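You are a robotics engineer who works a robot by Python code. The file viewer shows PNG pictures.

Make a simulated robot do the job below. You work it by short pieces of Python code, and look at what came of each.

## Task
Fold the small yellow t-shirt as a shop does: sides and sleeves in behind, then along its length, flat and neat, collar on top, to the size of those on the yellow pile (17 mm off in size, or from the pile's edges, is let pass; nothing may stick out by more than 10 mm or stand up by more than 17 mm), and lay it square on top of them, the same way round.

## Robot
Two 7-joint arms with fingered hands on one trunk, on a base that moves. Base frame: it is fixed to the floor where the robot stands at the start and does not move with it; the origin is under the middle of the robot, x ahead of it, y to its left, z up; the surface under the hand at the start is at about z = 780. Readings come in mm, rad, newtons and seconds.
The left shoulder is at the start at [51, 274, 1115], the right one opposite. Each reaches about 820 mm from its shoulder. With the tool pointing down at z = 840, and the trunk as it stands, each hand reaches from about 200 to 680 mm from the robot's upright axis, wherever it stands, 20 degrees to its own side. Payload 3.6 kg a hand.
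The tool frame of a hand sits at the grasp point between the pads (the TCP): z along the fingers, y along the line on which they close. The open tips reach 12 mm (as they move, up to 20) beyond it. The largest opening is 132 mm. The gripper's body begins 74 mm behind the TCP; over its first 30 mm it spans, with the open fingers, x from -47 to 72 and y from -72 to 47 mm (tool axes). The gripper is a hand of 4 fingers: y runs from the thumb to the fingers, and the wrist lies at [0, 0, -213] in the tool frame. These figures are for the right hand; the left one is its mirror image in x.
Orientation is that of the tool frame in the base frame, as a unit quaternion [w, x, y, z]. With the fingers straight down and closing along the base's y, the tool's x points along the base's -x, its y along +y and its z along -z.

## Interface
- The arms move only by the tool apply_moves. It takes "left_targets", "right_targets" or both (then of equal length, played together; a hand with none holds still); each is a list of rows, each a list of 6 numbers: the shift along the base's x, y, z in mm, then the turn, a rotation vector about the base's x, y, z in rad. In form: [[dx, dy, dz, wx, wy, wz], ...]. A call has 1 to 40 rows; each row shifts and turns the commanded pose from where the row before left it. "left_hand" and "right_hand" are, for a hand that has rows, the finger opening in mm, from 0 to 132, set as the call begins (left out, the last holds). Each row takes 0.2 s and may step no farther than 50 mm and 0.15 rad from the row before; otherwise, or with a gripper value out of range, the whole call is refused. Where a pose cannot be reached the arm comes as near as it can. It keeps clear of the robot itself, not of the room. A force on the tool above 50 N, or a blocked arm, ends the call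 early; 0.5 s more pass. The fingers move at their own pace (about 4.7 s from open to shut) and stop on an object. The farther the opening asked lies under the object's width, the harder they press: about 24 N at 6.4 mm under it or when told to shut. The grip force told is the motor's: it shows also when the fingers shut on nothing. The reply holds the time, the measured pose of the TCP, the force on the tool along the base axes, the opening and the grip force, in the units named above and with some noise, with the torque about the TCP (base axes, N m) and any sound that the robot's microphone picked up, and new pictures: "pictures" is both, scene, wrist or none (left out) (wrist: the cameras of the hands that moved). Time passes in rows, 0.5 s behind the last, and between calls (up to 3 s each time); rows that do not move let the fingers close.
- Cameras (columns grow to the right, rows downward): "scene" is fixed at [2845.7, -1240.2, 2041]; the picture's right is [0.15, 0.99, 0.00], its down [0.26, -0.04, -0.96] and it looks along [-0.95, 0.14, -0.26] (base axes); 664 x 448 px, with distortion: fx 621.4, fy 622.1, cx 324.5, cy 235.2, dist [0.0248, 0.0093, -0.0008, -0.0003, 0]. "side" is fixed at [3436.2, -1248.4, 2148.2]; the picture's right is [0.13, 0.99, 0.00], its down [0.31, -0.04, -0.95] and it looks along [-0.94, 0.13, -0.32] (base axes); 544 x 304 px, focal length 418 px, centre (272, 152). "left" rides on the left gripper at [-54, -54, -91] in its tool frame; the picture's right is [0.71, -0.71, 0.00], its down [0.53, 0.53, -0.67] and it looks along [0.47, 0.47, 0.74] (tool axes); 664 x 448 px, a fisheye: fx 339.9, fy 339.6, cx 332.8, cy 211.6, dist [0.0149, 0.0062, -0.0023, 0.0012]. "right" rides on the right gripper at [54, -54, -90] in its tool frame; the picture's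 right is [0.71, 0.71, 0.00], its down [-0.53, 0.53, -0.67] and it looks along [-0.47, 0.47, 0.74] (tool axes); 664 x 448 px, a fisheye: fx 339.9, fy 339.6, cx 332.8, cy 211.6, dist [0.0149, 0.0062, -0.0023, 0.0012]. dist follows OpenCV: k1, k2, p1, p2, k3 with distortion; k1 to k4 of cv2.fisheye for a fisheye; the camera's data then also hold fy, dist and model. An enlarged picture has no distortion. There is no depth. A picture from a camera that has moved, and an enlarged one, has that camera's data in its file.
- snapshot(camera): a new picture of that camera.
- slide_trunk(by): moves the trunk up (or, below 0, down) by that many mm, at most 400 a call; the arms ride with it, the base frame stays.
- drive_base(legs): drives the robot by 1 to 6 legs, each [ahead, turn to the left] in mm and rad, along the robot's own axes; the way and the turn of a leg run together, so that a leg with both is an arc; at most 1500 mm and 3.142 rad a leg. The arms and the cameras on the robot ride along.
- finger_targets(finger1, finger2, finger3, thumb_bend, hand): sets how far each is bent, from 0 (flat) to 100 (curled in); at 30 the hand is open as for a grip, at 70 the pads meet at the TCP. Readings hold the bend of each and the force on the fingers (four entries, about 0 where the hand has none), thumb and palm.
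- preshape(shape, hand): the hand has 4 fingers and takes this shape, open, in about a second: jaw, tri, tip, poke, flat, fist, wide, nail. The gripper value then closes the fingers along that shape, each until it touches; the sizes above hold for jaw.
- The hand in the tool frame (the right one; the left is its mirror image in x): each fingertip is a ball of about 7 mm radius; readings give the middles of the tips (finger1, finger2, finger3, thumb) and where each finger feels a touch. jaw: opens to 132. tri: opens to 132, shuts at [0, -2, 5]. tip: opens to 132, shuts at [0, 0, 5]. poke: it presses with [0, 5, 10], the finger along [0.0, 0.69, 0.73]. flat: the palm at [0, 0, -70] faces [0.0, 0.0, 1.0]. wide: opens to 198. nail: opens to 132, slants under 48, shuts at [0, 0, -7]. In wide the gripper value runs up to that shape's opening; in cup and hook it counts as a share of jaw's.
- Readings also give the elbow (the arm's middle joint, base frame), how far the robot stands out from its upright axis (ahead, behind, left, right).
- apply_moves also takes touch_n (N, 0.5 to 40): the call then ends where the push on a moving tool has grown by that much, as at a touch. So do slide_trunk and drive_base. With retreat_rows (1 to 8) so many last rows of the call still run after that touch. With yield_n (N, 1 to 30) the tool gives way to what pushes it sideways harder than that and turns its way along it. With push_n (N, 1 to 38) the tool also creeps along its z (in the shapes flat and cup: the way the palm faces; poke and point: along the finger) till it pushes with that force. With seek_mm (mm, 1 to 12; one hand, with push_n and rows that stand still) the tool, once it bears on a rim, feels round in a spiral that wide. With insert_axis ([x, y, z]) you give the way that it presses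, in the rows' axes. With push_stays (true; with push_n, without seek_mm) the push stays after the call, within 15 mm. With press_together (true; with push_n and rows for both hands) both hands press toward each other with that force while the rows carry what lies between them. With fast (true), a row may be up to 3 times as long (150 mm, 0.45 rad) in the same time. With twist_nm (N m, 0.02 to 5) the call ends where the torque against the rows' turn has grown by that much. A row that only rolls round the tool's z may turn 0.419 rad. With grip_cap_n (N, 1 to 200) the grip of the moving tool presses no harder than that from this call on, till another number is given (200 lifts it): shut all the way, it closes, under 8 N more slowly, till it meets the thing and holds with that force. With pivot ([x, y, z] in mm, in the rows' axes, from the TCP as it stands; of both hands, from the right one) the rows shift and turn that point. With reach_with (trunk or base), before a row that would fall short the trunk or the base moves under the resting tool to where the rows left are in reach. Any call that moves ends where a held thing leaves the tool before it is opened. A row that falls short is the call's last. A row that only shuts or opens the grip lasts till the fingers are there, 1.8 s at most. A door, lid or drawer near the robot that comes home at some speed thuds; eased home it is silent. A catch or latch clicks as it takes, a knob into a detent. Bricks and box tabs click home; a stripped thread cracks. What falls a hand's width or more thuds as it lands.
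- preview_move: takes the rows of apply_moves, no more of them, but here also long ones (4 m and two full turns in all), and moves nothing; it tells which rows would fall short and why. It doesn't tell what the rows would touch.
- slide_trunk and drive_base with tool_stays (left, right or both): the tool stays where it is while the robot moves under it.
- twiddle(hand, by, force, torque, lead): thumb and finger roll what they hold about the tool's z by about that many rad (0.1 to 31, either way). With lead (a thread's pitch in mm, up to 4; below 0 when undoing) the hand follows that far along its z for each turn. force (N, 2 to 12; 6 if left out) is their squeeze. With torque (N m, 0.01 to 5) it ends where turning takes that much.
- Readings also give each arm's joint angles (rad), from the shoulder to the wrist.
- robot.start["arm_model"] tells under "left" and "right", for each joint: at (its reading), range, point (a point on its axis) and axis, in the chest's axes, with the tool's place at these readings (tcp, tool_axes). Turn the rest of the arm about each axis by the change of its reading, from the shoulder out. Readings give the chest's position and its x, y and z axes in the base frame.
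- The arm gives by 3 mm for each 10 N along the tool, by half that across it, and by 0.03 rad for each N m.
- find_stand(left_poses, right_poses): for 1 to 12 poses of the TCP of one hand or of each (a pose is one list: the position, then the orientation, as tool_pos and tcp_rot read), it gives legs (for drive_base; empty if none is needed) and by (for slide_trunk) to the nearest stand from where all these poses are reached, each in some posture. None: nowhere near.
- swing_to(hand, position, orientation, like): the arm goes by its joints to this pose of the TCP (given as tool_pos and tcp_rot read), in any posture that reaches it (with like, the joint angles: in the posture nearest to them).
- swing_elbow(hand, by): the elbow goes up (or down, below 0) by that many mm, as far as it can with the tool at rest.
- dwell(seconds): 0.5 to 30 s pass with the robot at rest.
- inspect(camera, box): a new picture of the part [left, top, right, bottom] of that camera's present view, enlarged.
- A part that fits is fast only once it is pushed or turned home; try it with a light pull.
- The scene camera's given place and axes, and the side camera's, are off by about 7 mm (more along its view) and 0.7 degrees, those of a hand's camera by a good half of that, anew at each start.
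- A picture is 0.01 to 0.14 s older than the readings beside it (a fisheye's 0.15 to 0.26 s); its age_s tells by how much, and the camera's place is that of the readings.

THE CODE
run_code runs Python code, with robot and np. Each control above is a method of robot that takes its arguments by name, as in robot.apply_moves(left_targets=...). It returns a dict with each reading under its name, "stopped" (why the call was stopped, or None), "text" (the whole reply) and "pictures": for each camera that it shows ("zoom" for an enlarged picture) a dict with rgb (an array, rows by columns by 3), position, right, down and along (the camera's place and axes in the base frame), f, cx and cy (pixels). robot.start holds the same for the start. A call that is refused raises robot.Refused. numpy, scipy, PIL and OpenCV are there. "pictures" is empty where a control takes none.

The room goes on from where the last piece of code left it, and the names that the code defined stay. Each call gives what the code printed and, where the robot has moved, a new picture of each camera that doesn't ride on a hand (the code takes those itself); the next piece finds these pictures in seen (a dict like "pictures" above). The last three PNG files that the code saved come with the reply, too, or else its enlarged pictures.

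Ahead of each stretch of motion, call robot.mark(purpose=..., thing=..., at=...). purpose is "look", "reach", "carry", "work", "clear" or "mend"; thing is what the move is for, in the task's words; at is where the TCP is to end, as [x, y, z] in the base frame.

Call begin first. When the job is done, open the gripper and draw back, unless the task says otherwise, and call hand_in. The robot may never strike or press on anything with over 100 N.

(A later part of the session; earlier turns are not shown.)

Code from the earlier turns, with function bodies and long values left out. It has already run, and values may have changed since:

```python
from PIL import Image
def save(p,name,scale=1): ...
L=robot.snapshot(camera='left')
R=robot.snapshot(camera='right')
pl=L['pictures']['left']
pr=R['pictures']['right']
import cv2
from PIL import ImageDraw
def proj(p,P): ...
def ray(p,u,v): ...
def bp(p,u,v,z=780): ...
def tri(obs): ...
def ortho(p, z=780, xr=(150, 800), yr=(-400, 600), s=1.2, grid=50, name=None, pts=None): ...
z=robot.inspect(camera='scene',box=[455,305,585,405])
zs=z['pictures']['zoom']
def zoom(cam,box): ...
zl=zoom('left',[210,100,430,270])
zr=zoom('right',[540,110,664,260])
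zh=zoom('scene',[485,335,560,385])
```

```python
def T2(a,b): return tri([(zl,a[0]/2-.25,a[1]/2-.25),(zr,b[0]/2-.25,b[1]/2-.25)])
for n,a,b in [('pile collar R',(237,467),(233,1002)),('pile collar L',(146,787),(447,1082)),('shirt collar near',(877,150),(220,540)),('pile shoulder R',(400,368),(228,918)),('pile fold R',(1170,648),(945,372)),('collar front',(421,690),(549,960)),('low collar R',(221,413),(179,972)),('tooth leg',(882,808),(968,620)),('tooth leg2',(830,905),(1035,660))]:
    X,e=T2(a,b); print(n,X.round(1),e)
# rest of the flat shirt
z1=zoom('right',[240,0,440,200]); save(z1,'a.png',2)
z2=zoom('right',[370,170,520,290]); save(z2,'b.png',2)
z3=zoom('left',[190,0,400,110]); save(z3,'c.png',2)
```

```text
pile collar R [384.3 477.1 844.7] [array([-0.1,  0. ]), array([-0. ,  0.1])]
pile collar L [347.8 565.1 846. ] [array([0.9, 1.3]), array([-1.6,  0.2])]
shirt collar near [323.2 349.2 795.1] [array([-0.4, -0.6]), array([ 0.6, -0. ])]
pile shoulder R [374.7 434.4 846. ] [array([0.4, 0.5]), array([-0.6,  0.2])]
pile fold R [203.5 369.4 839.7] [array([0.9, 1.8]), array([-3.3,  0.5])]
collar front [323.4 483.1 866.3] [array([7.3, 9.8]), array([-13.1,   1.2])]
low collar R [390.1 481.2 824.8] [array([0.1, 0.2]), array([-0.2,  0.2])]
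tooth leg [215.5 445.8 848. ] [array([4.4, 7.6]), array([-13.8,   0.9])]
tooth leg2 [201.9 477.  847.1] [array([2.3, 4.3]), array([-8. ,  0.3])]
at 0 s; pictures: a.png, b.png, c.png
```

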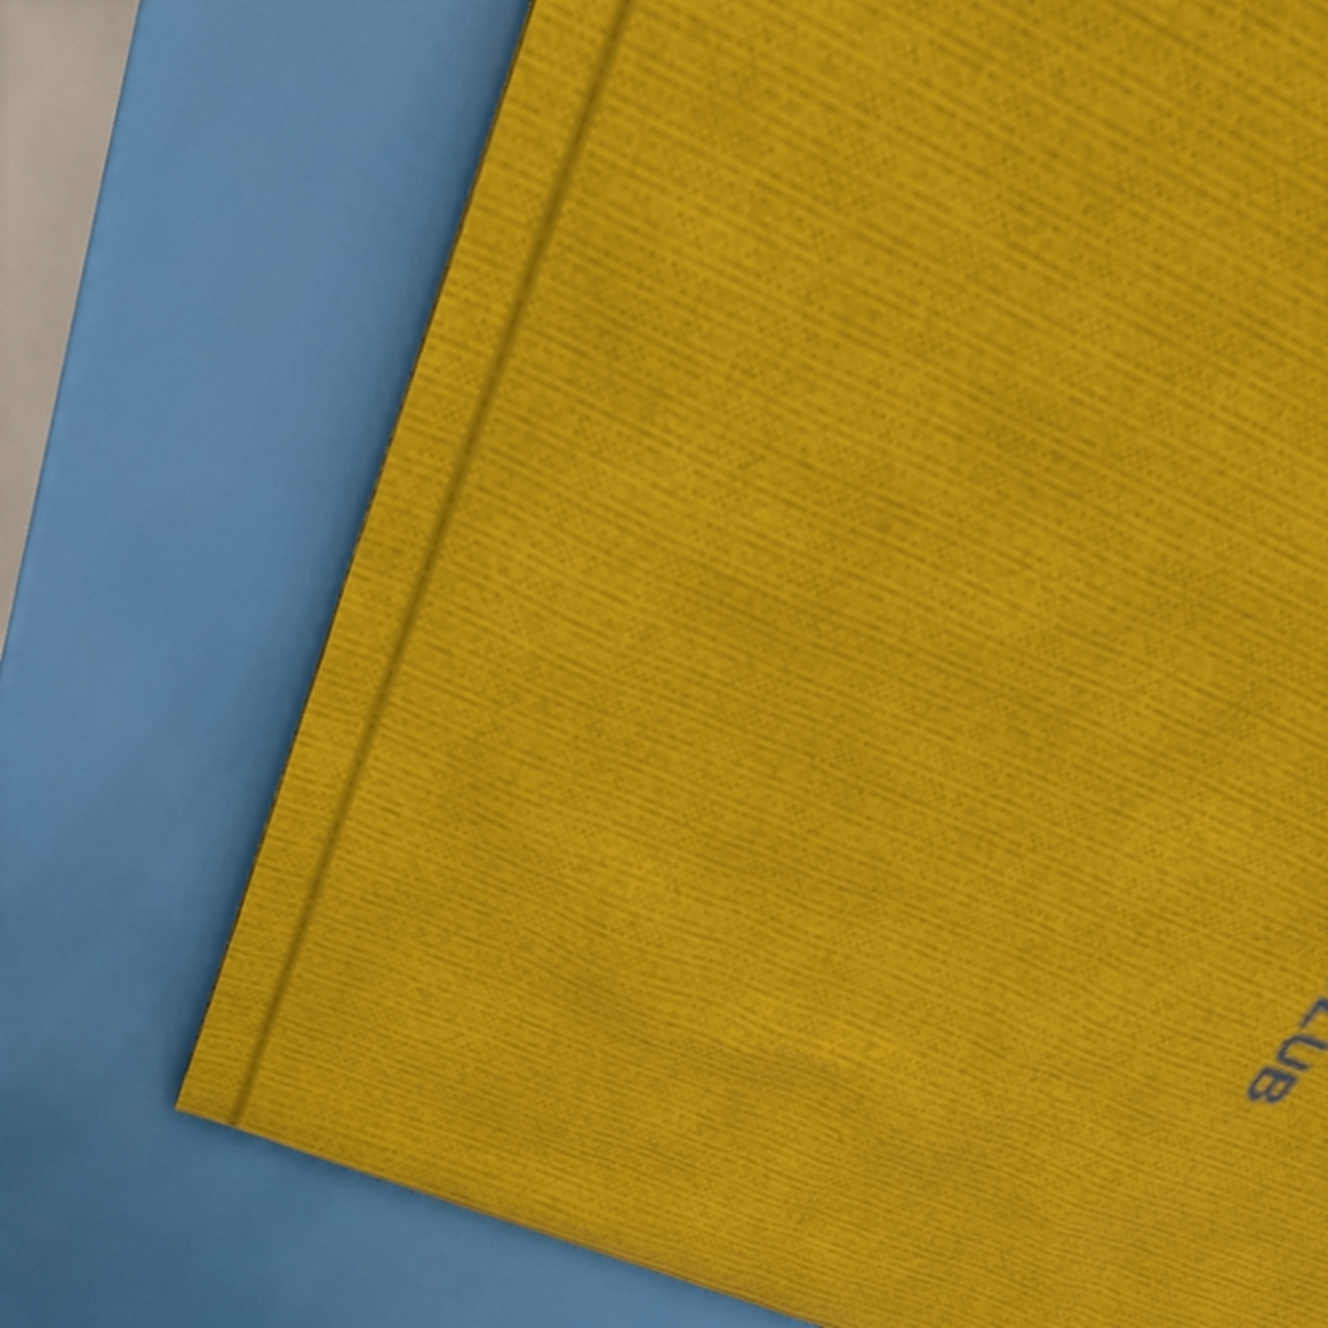

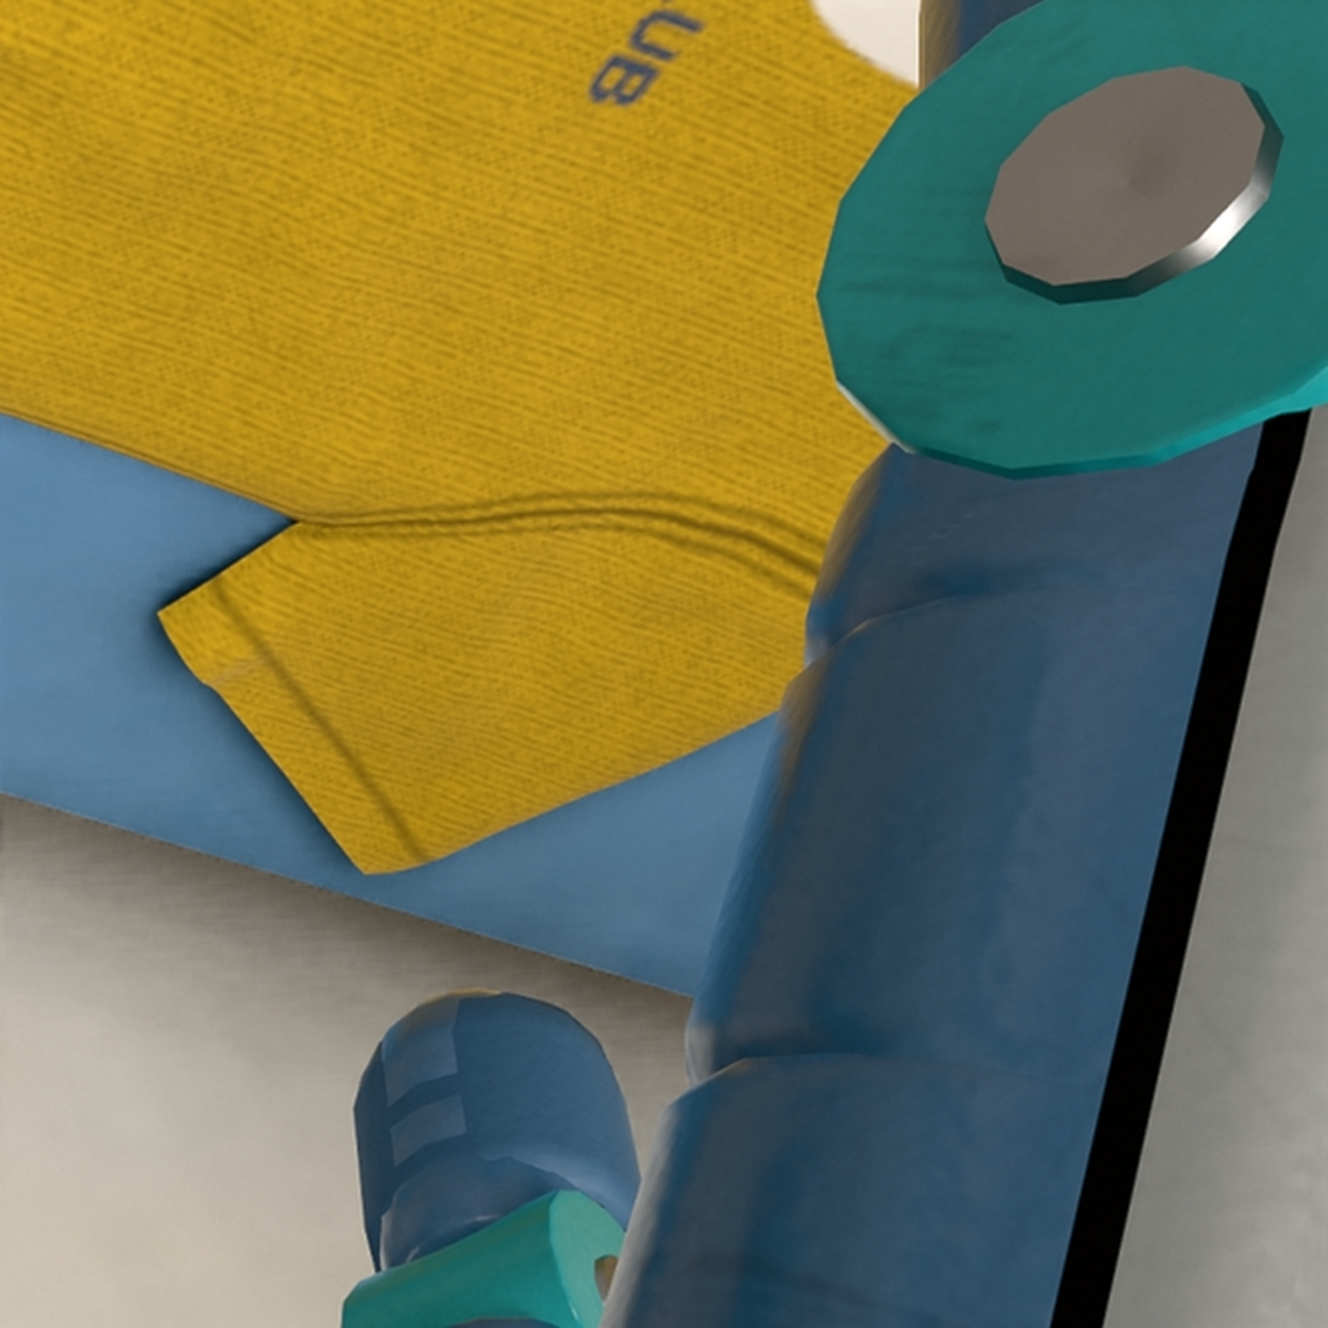

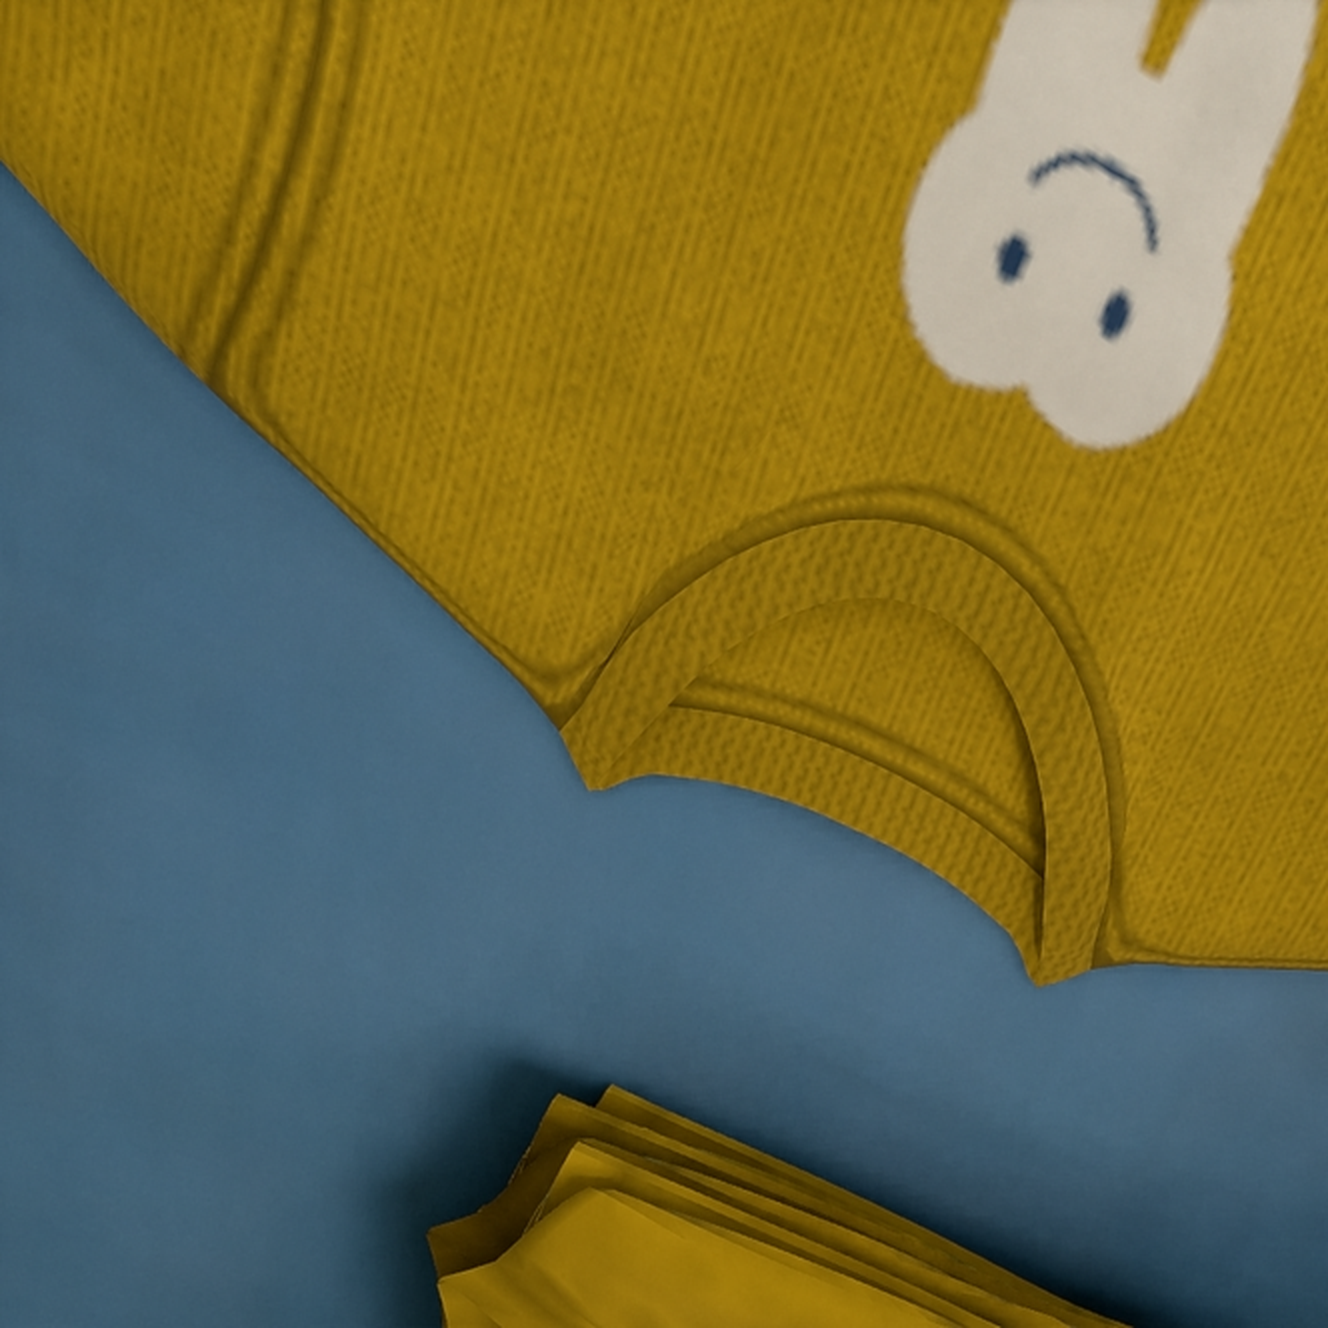

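```python
TH=np.radians(20.8)
U=np.array([np.cos(TH),np.sin(TH),0]); V=np.array([-np.sin(TH),np.cos(TH),0]); Z=np.array([0,0,1.])
def W(u,v,z): return u*U+v*V+z*Z
def B(P): P=np.asarray(P,float); return np.array([P@U,P@V,P[2]])
def orthoB(ps,z=788,ur=(150,800),vr=(-350,560),s=1.4,grid=50,name=None,pts=None,gain=1.0):
    if isinstance(ps,dict): ps=[ps]
    us=np.arange(ur[1],ur[0],-1/s); vs=np.arange(vr[1],vr[0],-1/s)
    A,C=np.meshgrid(us,vs,indexing='ij')
    P=A[...,None]*U+C[...,None]*V+z*Z
    out=np.zeros(A.shape+(3,),np.uint8)
    for p in ps:
        uv=proj(p,P).astype(np.float32); rgb=np.asarray(p['rgb']).astype(np.uint8)
        im=cv2.remap(rgb,uv[...,0],uv[...,1],cv2.INTER_CUBIC)
        m=(uv[...,0]>=1)&(uv[...,1]>=1)&(uv[...,0]<rgb.shape[1]-2)&(uv[...,1]<rgb.shape[0]-2)
        out[m]=im[m]
    out=np.clip(out*gain,0,255).astype(np.uint8)
    I=Image.fromarray(out); D=ImageDraw.Draw(I,'RGBA')
    if grid:
        for x in range(int(np.ceil(ur[0]/grid))*grid,int(ur[1]),grid):
            r=(ur[1]-x)*s; D.line([(0,r),(I.width,r)],fill=(255,255,255,60)); D.text((2,r),str(x),fill=(255,255,255,255))
        for y in range(int(np.ceil(vr[0]/grid))*grid,int(vr[1]),grid):
            c=(vr[1]-y)*s; D.line([(c,0),(c,I.height)],fill=(255,255,255,60)); D.text((c+2,2),str(y),fill=(255,255,255,255))
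    if pts is not None:
        for q in pts:
            c=(vr[1]-q[1])*s; r=(ur[1]-q[0])*s; D.ellipse([c-3,r-3,c+3,r+3],outline=(255,0,0,255))
    if name: I.save(name)
    return I
zr_a=zoom('right',[230,0,530,130]); zl_a=zoom('left',[100,0,400,60]); zl_b=zoom('left',[330,0,600,60]);zr_b=zoom('right',[480,0,664,160])
orthoB([pr,zr_a,zr_b,z1,z2],name='a.png')
orthoB([pl,zl_a,zl_b,z3],name='b.png')
orthoB([pl,zl],z=846,ur=(250,600),vr=(200,550),s=3,grid=25,name='c.png')
```

```text
at 0 s; pictures: a.png, b.png, c.png
```

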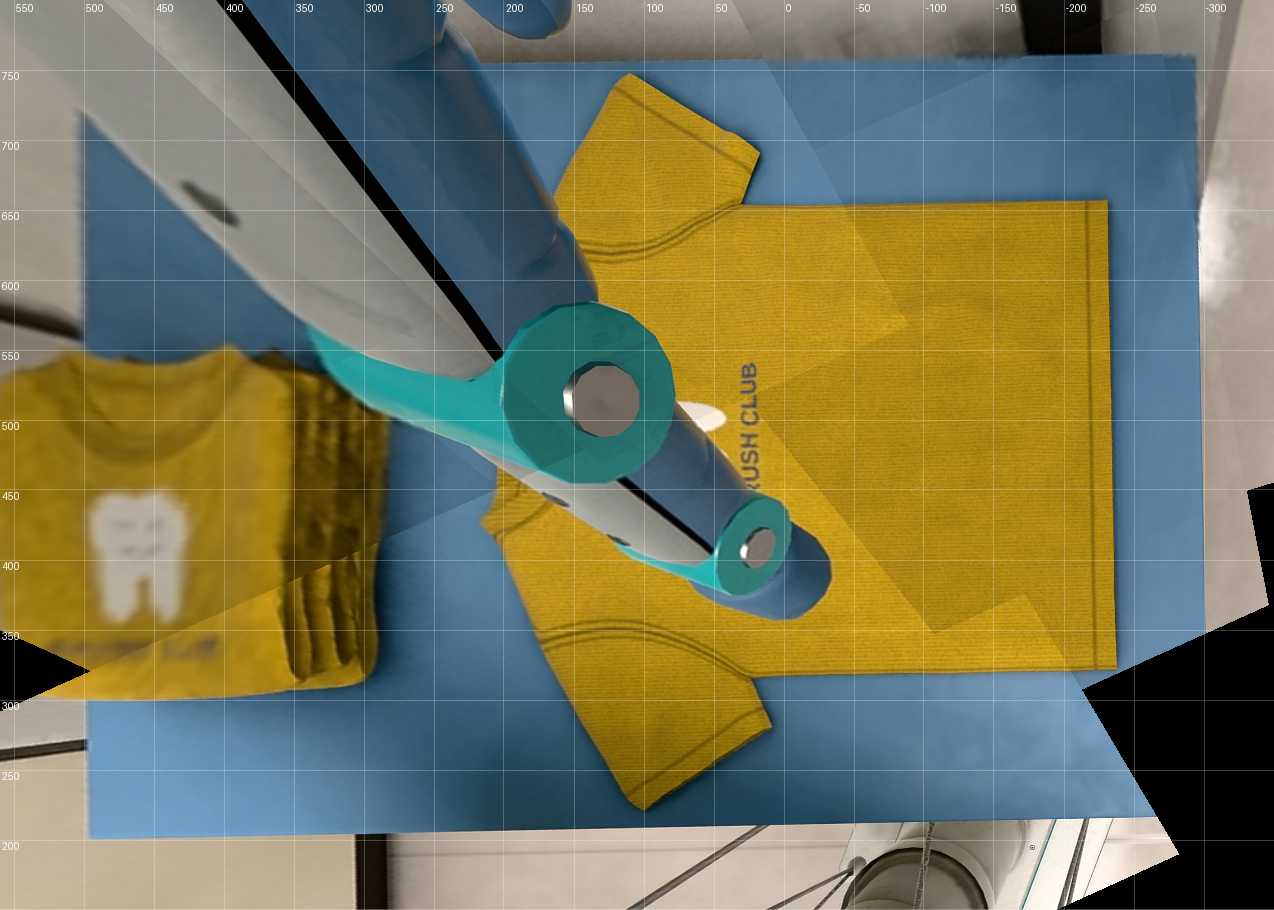

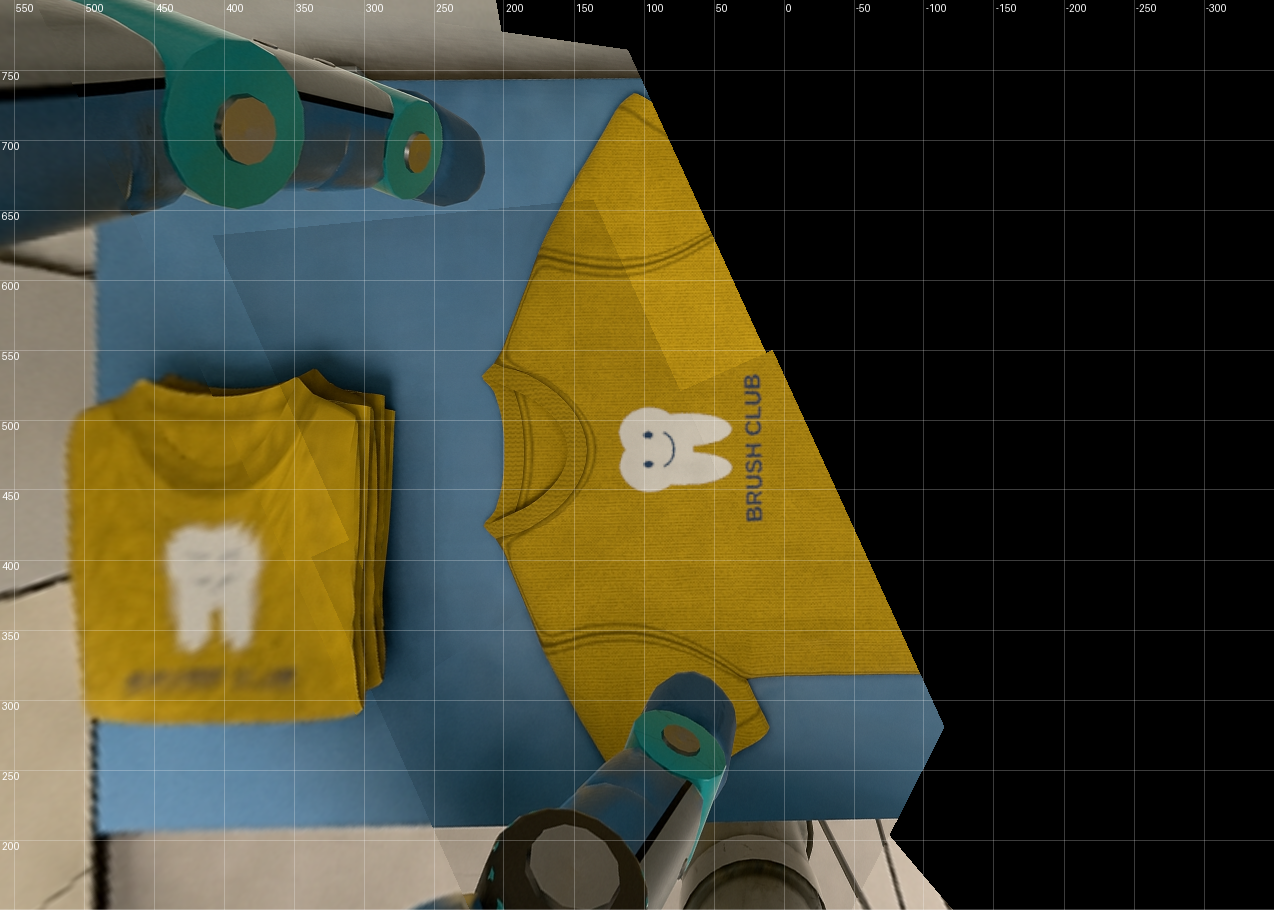

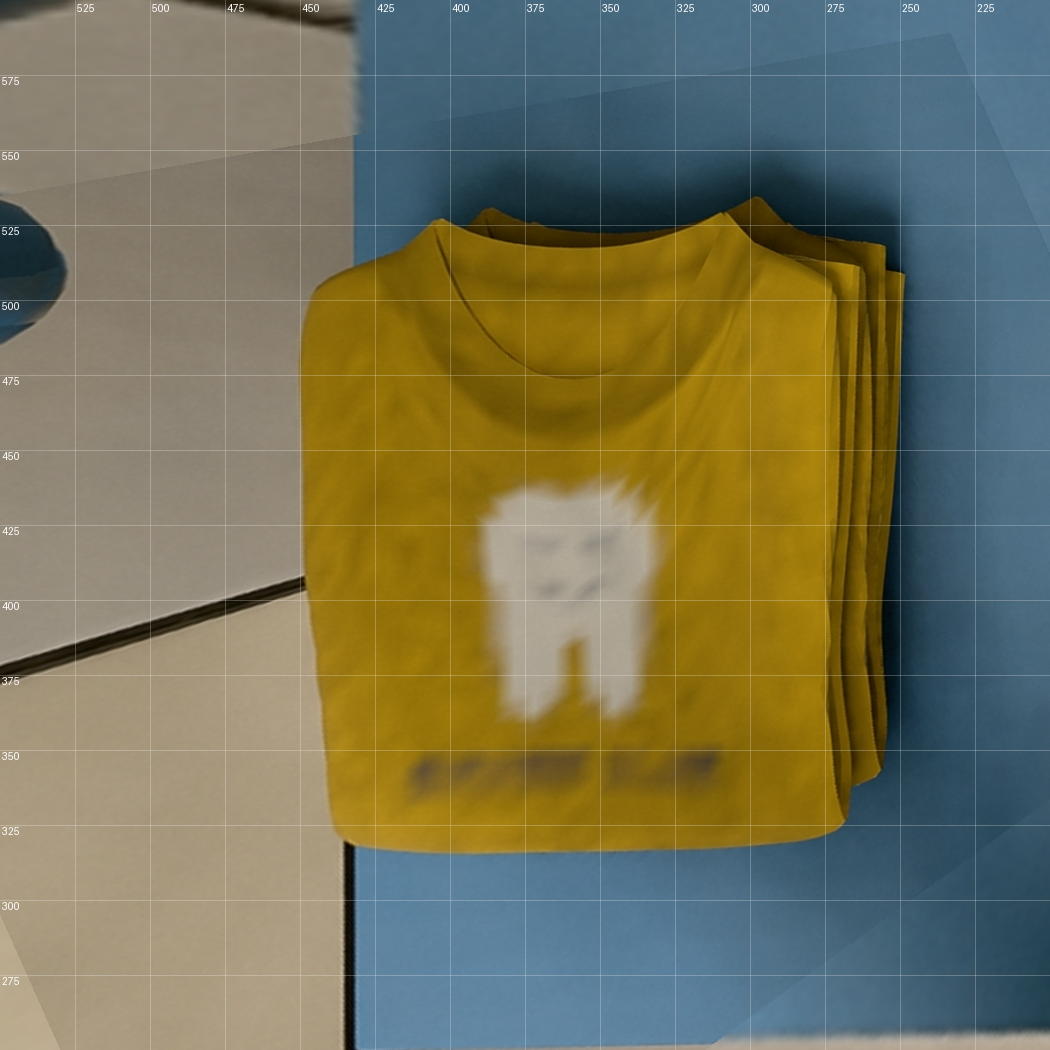

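```python
save(zoom('scene',[400,200,640,448]),'a.png',2)
save(zoom('side',[300,100,450,280]),'b.png',2)
save(zoom('right',[120,180,330,420]),'c.png',1.5)
```

```text
at 0 s; pictures: a.png, b.png, c.png
```

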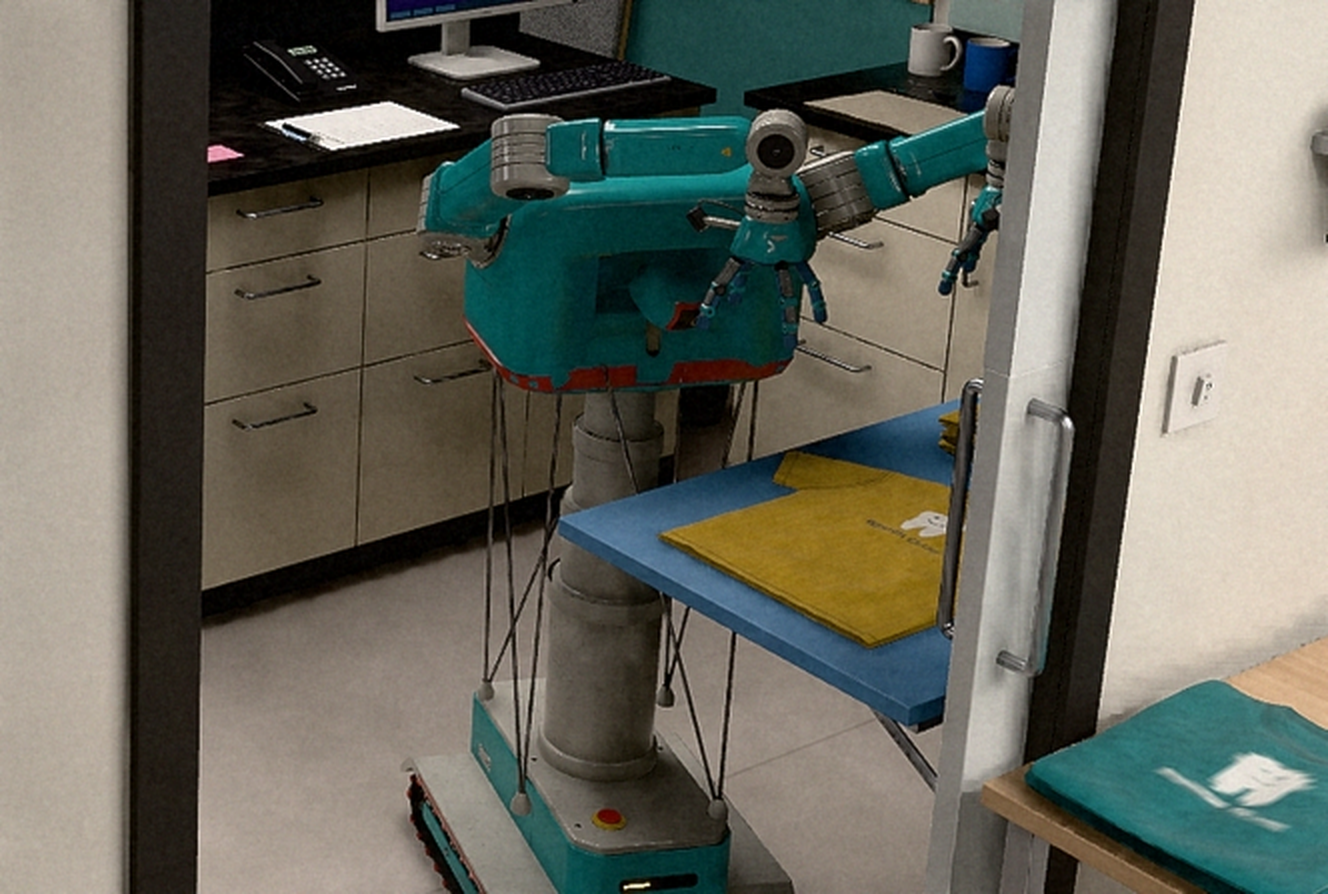

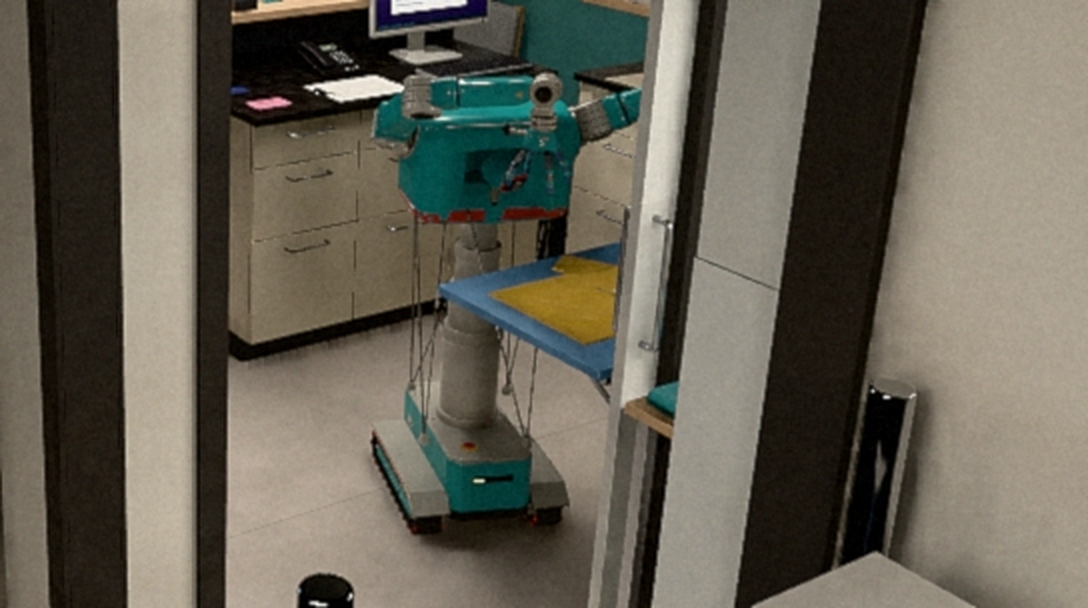

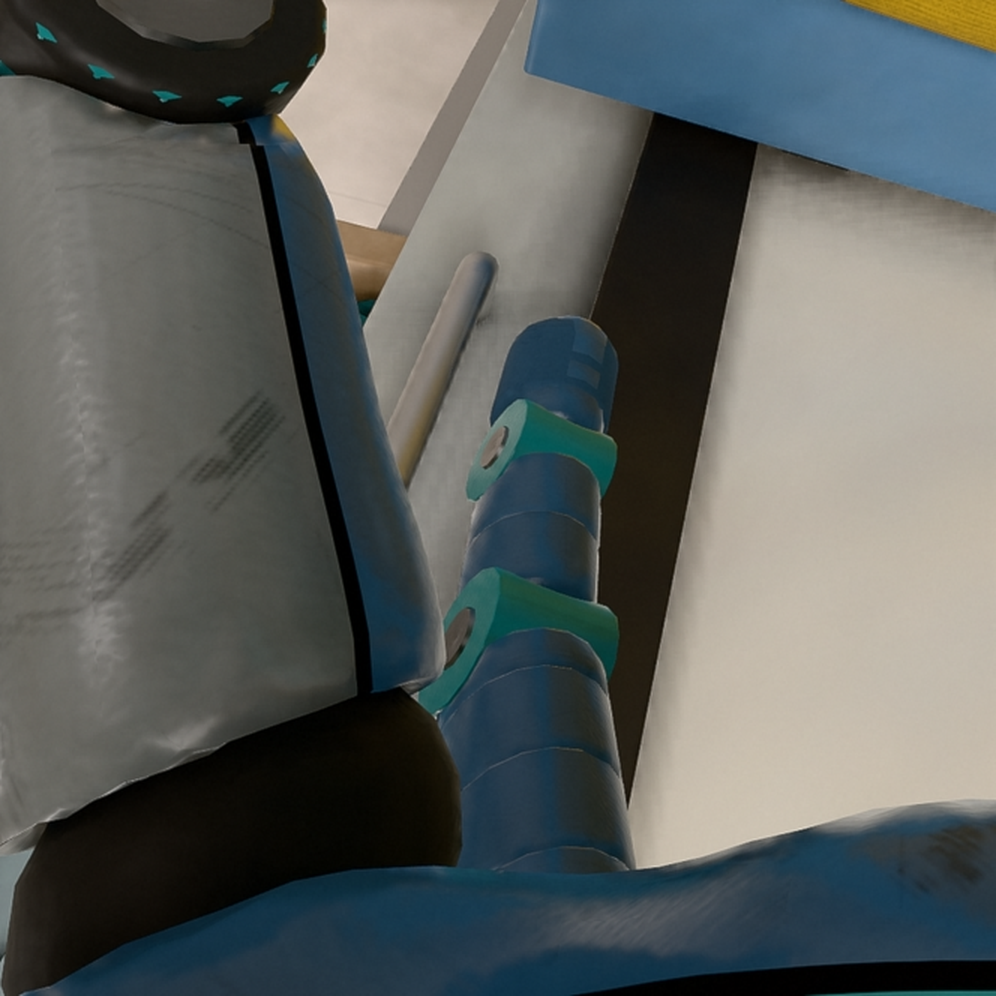

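```python
from scipy.spatial.transform import Rotation as Rot, Slerp
TH=np.radians(21.7)
U=np.array([np.cos(TH),np.sin(TH),0]); V=np.array([-np.sin(TH),np.cos(TH),0])
def q2R(q): return Rot.from_quat([q[1],q[2],q[3],q[0]])
def R2q(r): q=r.as_quat(); return [float(q[3]),float(q[0]),float(q[1]),float(q[2])]
def ori(yaw,tu=0,tv=0):
    # yaw: direction of tool y in board axes (deg, 0=+u, 90=+v); tu/tv: fingers lean toward +u/+v (deg)
    y=np.cos(np.radians(yaw))*U+np.sin(np.radians(yaw))*V; z=-Z; x=np.cross(y,z)
    r=Rot.from_matrix(np.stack([x,y,z],1))
    return Rot.from_rotvec(-V*np.radians(tu)+U*np.radians(tv))*r
def pose(u,v,z,r): return [float(a) for a in W(u,v,z)]+R2q(r)
print(ori(180,30).apply([0,0,1])@U, ori(90,0,30).apply([0,0,1])@V)
Lp=[pose(570,160,790,ori(180)),pose(620,140,1160,ori(180,30)),pose(285,140,800,ori(180,35)),pose(610,70,790,ori(180)),pose(440,-245,790,ori(90)),pose(440,140,820,ori(90))]
Rp=[pose(570,-225,790,ori(180)),pose(620,-245,1160,ori(180,30)),pose(285,-245,800,ori(180,35)),pose(530,-245,790,ori(180)),pose(300,-245,790,ori(90)),pose(300,140,820,ori(90))]
r=robot.find_stand(left_poses=Lp,right_poses=Rp); print(r['text'])
r=robot.find_stand(left_poses=[pose(560,430,1070,ori(180,20)),pose(320,430,865,ori(180,50))],right_poses=[pose(560,290,1070,ori(180,20)),pose(320,290,865,ori(180,50))]); print(r['text'])
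```

```text
0.49999999999999994 0.5
legs: None
by: None
legs: [[0.0, -1.374], [-382.4, 0.0], [0.0, 1.635]]
by: 200.0
at 0 s; pictures: scene, side
```

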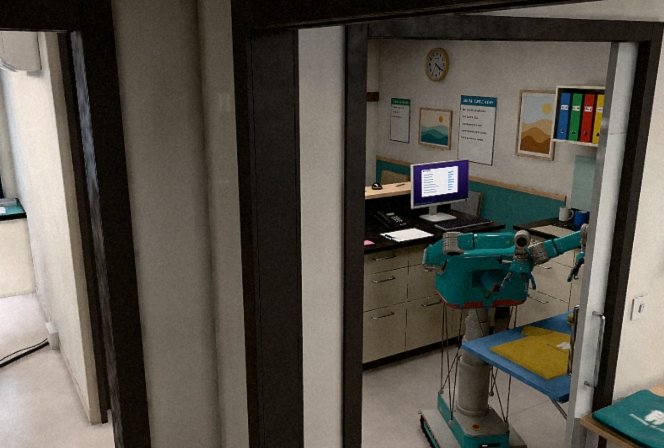

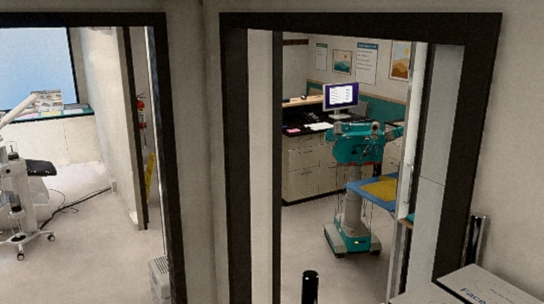

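```python
from scipy.optimize import least_squares
AM=robot.start['arm_model']
def fk(h,q,full=False):
    m=AM[h]; R_=np.eye(3); t=np.zeros(3); pts=[]
    for i in range(7):
        a=np.array(m['axis'][i]); a=a/np.linalg.norm(a); p=np.array(m['point'][i])
        pts.append(R_@p+t)
        Ri=Rot.from_rotvec(a*(q[i]-m['at'][i])).as_matrix()
        t=R_@(p-Ri@p)+t; R_=R_@Ri
    P=R_@np.array(m['tcp'])+t; M=R_@np.array(m['tool_axes']).T
    return (P,M,pts) if full else (P,M)
C0=np.array(robot.start['chest position']); CA=np.array(robot.start['chest axes']).T
def chest(head,dz=0,bx=0,by=0):
    Rz=Rot.from_rotvec([0,0,head]).as_matrix()
    return Rz@C0+np.array([bx,by,dz]), Rz@CA
def ik(h,ps,ch,q0=None,n=4):
    c,A=ch; P=A.T@(np.array(ps[:3])-c); M=A.T@q2R(ps[3:]).as_matrix()
    rg=np.array(AM[h]['range']); lo=rg[:,0]+.03; hi=rg[:,1]-.03
    q0=np.array(AM[h]['at']) if q0 is None else np.array(q0)
    best=None; rs=np.random.RandomState(0)
    for k in range(n):
        s=np.clip(q0+(rs.randn(7)*0.7 if k else 0),lo+1e-3,hi-1e-3)
        def f(q):
            p,m=fk(h,q); return np.r_[p-P,200*Rot.from_matrix(m@M.T).as_rotvec(),0.3*(q-q0)]
        r=least_squares(f,s,bounds=(lo,hi),max_nfev=60); e=np.linalg.norm(r.fun[:6])
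        if best is None or e<best[0]-0.5: best=(e,r.x)
        if e<1: break
    return best
for head in (21.7,35):
  for dz in (0,):
    ch=chest(np.radians(head),dz); print('head',head,'dz',dz)
    for h,PP in (('left',Lp),('right',Rp)):
        for p in PP:
            e,q=ik(h,p,ch); print(' ',h,B(p[:3]).round(),round(e,1),q.round(2))
```

```text
head 21.7 dz 0
  left [570. 160. 790.] 0.0 [ 1.64  0.57 -1.84  1.11 -1.22  1.12  0.77]
  left [ 620.  140. 1160.] 0.0 [ 2.19  0.75 -1.69  1.16 -1.31  1.32  0.84]
  left [285. 140. 800.] 16.1 [ 2.64 -0.37 -2.38  2.48 -2.63  0.79 -2.52]
  left [610.  70. 790.] 0.2 [ 1.57  0.03 -1.71  0.2  -1.19  1.36  0.45]
  left [ 440. -245.  790.] 43.0 [ 1.74 -0.37 -1.57  0.49 -1.37  1.19 -0.4 ]
  left [440. 140. 820.] 0.0 [ 1.65  0.8  -1.7   1.81 -1.5   1.17 -0.26]
  right [ 570. -225.  790.] 0.0 [ 1.5   0.73 -1.62  1.19  1.72 -1.23 -2.42]
  right [ 620. -245. 1160.] 0.0 [ 2.03  1.   -1.47  1.27  1.68 -1.41 -2.43]
  right [ 285. -245.  800.] 63.7 [-0.14 -0.04 -0.4   2.48 -0.4  -1.83 -2.97]
  right [ 530. -245.  790.] 0.0 [ 1.49  0.88 -1.65  1.44  1.68 -1.18 -2.3 ]
  right [ 300. -245.  790.] 0.0 [ 1.42  1.21 -1.71  2.41  1.27 -1.17 -0.02]
  right [300. 140. 820.] 0.0 [ 1.88 -0.03 -1.63  1.44  1.77 -1.17  0.21]
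head 35 dz 0
  left [570. 160. 790.] 0.5 [ 1.59 -0.06 -1.7   0.2  -1.2   1.36  0.3 ]
  left [ 620.  140. 1160.] 0.0 [ 2.2   0.29 -1.67  0.58 -1.16  1.33  0.51]
  left [285. 140. 800.] 0.0 [ 1.31  0.51 -1.66  2.45 -2.62  1.73  1.99]
  left [610.  70. 790.] 43.3 [ 1.63 -0.17 -1.67  0.19 -1.25  1.22  0.43]
  left [ 440. -245.  790.] 87.7 [ 1.79 -0.37 -1.57  0.74 -1.39  1.01 -0.37]
  left [440. 140. 820.] 0.0 [ 1.71  0.47 -1.68  1.5  -1.41  1.19 -0.49]
  right [ 570. -225.  790.] 0.0 [ 1.45  1.14 -1.68  1.56  1.69 -1.13 -2.23]
  right [ 620. -245. 1160.] 0.0 [ 2.03  1.39 -1.48  1.59  1.64 -1.49 -2.29]
  right [ 285. -245.  800.] 94.4 [-0.95 -0.37 -0.48  2.48 -0.77 -0.84 -2.97]
  right [ 530. -245.  790.] 0.0 [ 1.46  1.26 -1.74  1.76  1.64 -1.08 -2.15]
  right [ 300. -245.  790.] 22.2 [ 0.17  0.95 -0.3   2.48  1.13 -1.98 -0.32]
  right [300. 140. 820.] 0.0 [ 1.81  0.21 -1.64  1.68  1.68 -1.17  0.45]
at 0 s; pictures: none, as the robot has not moved
```

```python
import time
t=time.time()
for dz in (0,100):
    ch=chest(TH,dz); print('dz',dz)
    for u in (330,400,470):
        print(' left  u',u,[(v,round(ik('left',pose(u,v,795,ori(90)),ch,n=2)[0])) for v in (-150,-180,-210,-240)])
        print(' right u',u,[(v,round(ik('right',pose(u,v,795,ori(90)),ch,n=2)[0])) for v in (150,180,210,240,280)])
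    for tu in (15,25,35):
        print(' tilt',tu,[(u,round(ik('left',pose(u,160,800,ori(180,tu)),ch,n=1)[0]),round(ik('right',pose(u,-220,800,ori(180,tu)),ch,n=1)[0])) for u in (300,330,360,390)])
print(time.time()-t)
```

```text
dz 0
 left  u 330 [(-150, 0), (-180, 0), (-210, 0), (-240, 13)]
 right u 330 [(150, 0), (180, 0), (210, 0), (240, 13), (280, 40)]
 left  u 400 [(-150, 0), (-180, 0), (-210, 8), (-240, 27)]
 right u 400 [(150, 0), (180, 0), (210, 8), (240, 27), (280, 53)]
 left  u 470 [(-150, 1), (-180, 17), (-210, 33), (-240, 50)]
 right u 470 [(150, 1), (180, 17), (210, 33), (240, 50), (280, 74)]
 tilt 15 [(300, 0, 16), (330, 0, 0), (360, 0, 0), (390, 0, 0)]
 tilt 25 [(300, 14, 35), (330, 0, 15), (360, 0, 0), (390, 0, 0)]
 tilt 35 [(300, 25, 49), (330, 9, 31), (360, 0, 10), (390, 0, 0)]
dz 100
 left  u 330 [(-150, 0), (-180, 0), (-210, 13), (-240, 33)]
 right u 330 [(150, 0), (180, 0), (210, 13), (240, 33), (280, 60)]
 left  u 400 [(-150, 0), (-180, 9), (-210, 28), (-240, 46)]
 right u 400 [(150, 0), (180, 9), (210, 28), (240, 47), (280, 73)]
 left  u 470 [(-150, 19), (-180, 34), (-210, 51), (-240, 69)]
 right u 470 [(150, 19), (180, 35), (210, 51), (240, 69), (280, 93)]
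 tilt 15 [(300, 0, 0), (330, 0, 0), (360, 0, 0), (390, 0, 0)]
 tilt 25 [(300, 0, 0), (330, 0, 0), (360, 0, 0), (390, 0, 0)]
 tilt 35 [(300, 0, 0), (330, 0, 0), (360, 0, 0), (390, 0, 0)]
5.7325873374938965
at 0 s; pictures: none, as the robot has not moved
```

```python
robot.mark(purpose='reach',thing='small yellow t-shirt',at=[float(a) for a in W(570,165,800)])
S=robot.drive_base(legs=[[0,0.376]])
print(S['text'])
pl=robot.snapshot(camera='left')['pictures']['left']; pr=robot.snapshot(camera='right')['pictures']['right']
z1=zoom('right',[200,0,560,260]); z2=zoom('left',[200,0,520,260])
orthoB([pr,z1],name='a.png'); orthoB([pl,z2],name='b.png')
```

```text
time: 2.2
left_tool_pos: [267.4, 423.0, 1100.6]
left_tcp_rot: [-0.005, -0.195, 0.981, 0.0]
left_ft_force: [0.1, 0.0, 0.1]
left_moment: [0.0, 0.01, 0.0]
left_width: 131.8
left_finger_force: 0.1
left_shape: jaw
left_bend: [30.0, 30.0, 30.0, 30.0]
left_finger forces: [0.0, 0.0, 0.0, 0.0, 0.0, 0.0]
left_fingertips: [[-72.5, -0.1, 5.1], [0.4, 72.3, 4.5], [73.0, 0.3, 4.8], [0.1, -72.0, 5.0]]
left_joint angles: [2.086, 1.41, -1.557, 1.834, -1.033, 1.71, -0.714]
left_elbow: [4.1, 526.8, 1263.1]
right_tool_pos: [466.1, 126.7, 1111.0]
right_tcp_rot: [-0.003, -0.194, 0.981, 0.002]
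right_ft_force: [-0.1, 0.3, 0.3]
right_moment: [-0.04, -0.01, 0.0]
right_width: 131.8
right_finger_force: 0.0
right_shape: jaw
right_bend: [30.0, 30.0, 30.0, 30.0]
right_finger forces: [0.0, 0.0, 0.1, 0.0, 0.1, 0.0]
right_fingertips: [[71.4, 0.4, 4.9], [0.6, 71.6, 5.1], [-72.1, 0.4, 5.2], [0.5, -72.8, 4.5]]
right_joint angles: [2.11, 0.571, -1.442, 1.182, 2.093, -1.71, -0.497]
right_elbow: [410.1, -153.1, 1270.8]
trunk travel left (down, up): [-364.0, 312.0]
robot x, y, heading: [8.4, -16.1, 0.387]
stands out: [560.0, 260.0, 580.0, 350.0]
chest position: [18.3, -11.5, 1086.4]
chest axes: [[0.9244, 0.3773, -0.056], [-0.3779, 0.9258, -0.0001], [0.0518, 0.0213, 0.9984]]
at 2 s; pictures: scene, side, a.png, b.png
```

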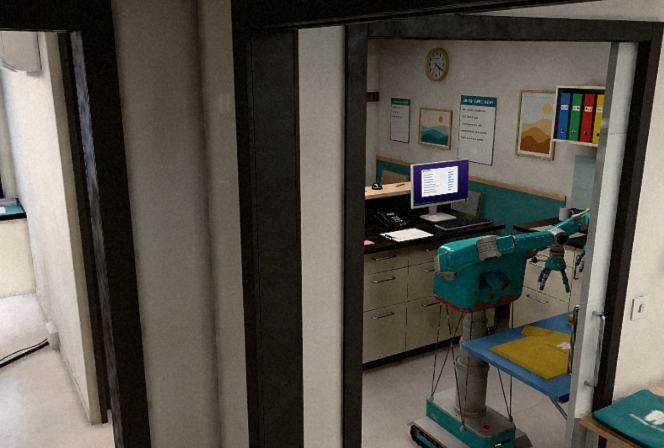

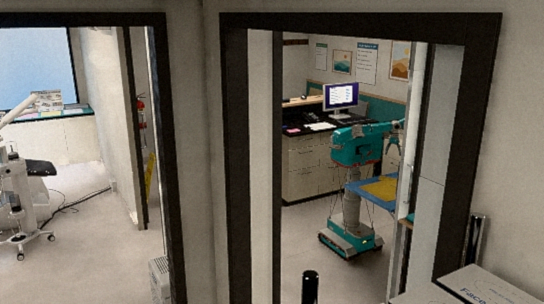

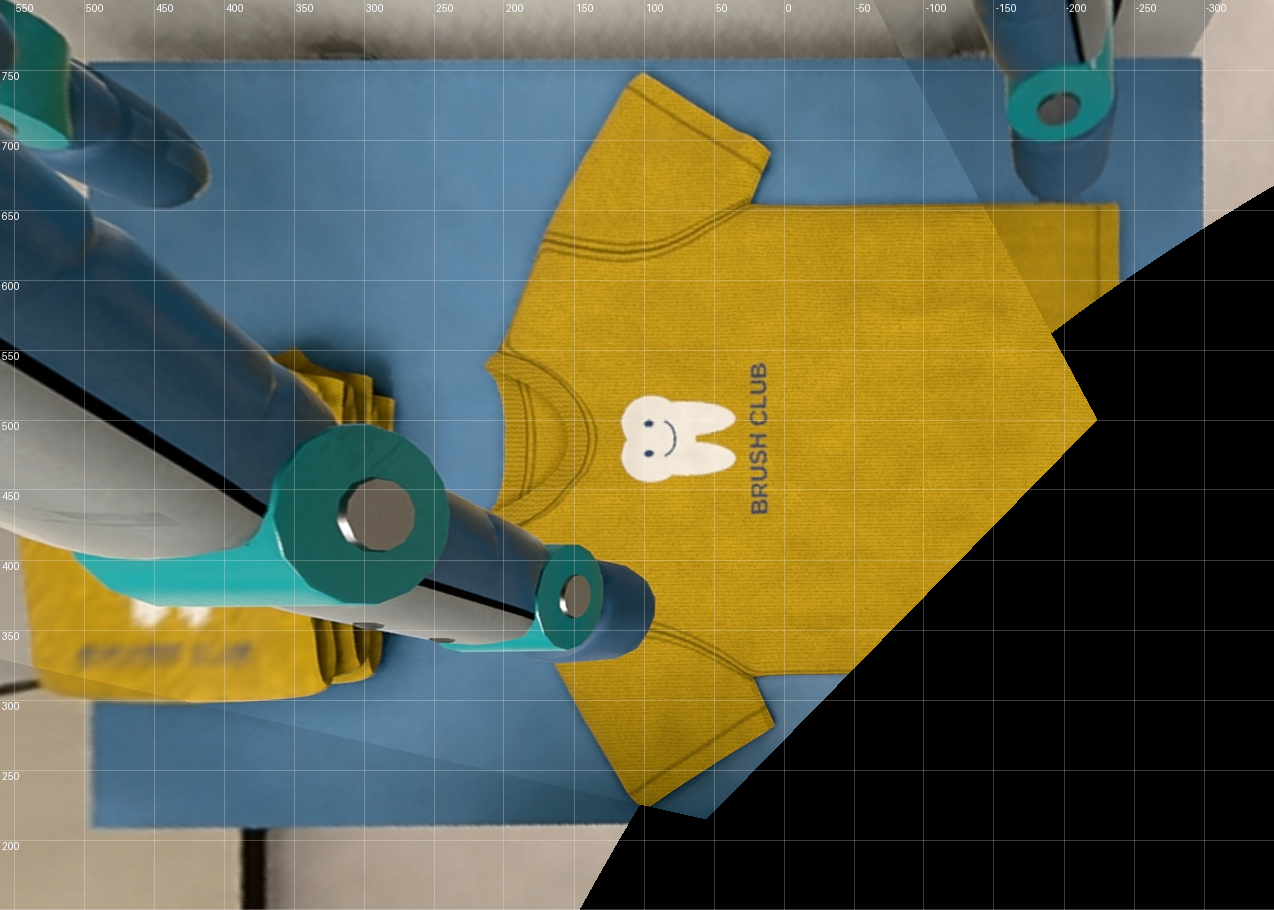

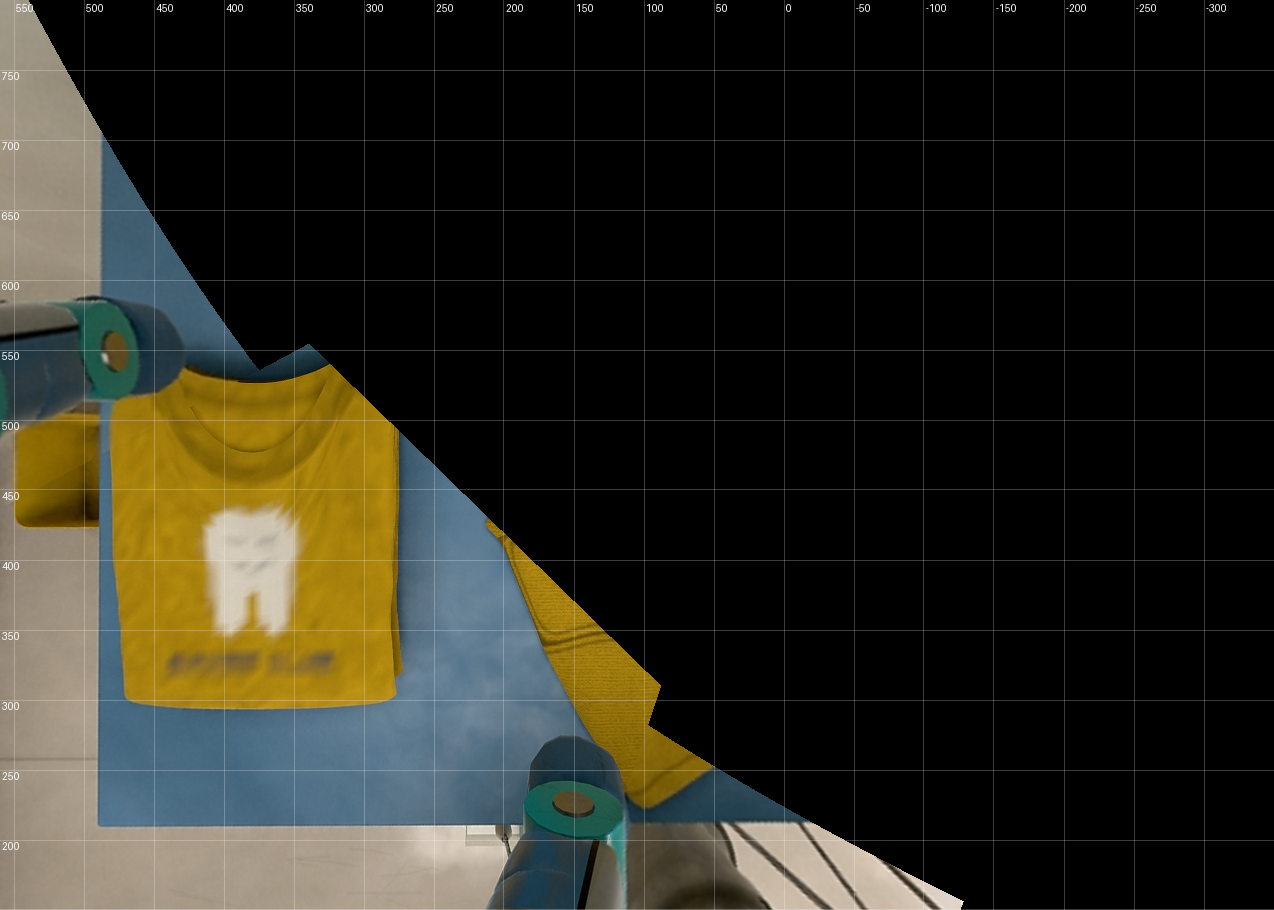

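```python
c=proj(pl,W(420,360,846)); print(c)
zl2=zoom('left',[int(c[0]-110),max(0,int(c[1]-110)),int(c[0]+110),int(c[1]+110)])
orthoB([pl,zl2],z=846,ur=(280,580),vr=(220,520),s=3,grid=25,name='a.png',gain=1.3)
orthoB([zl],z=846,ur=(280,580),vr=(220,520),s=3,grid=25,name='b.png',gain=1.3)
print(B(zl['position']),B(zl2['position']),B(pr['position']))
```

```text
[274.98034505  67.23955817]
[ 522.65537266   64.95291698 1190.1       ] [ 459.59714361  241.04789064 1190.1       ] [ 427.44117728 -108.85958831 1201.1       ]
at 2 s; pictures: a.png, b.png
```

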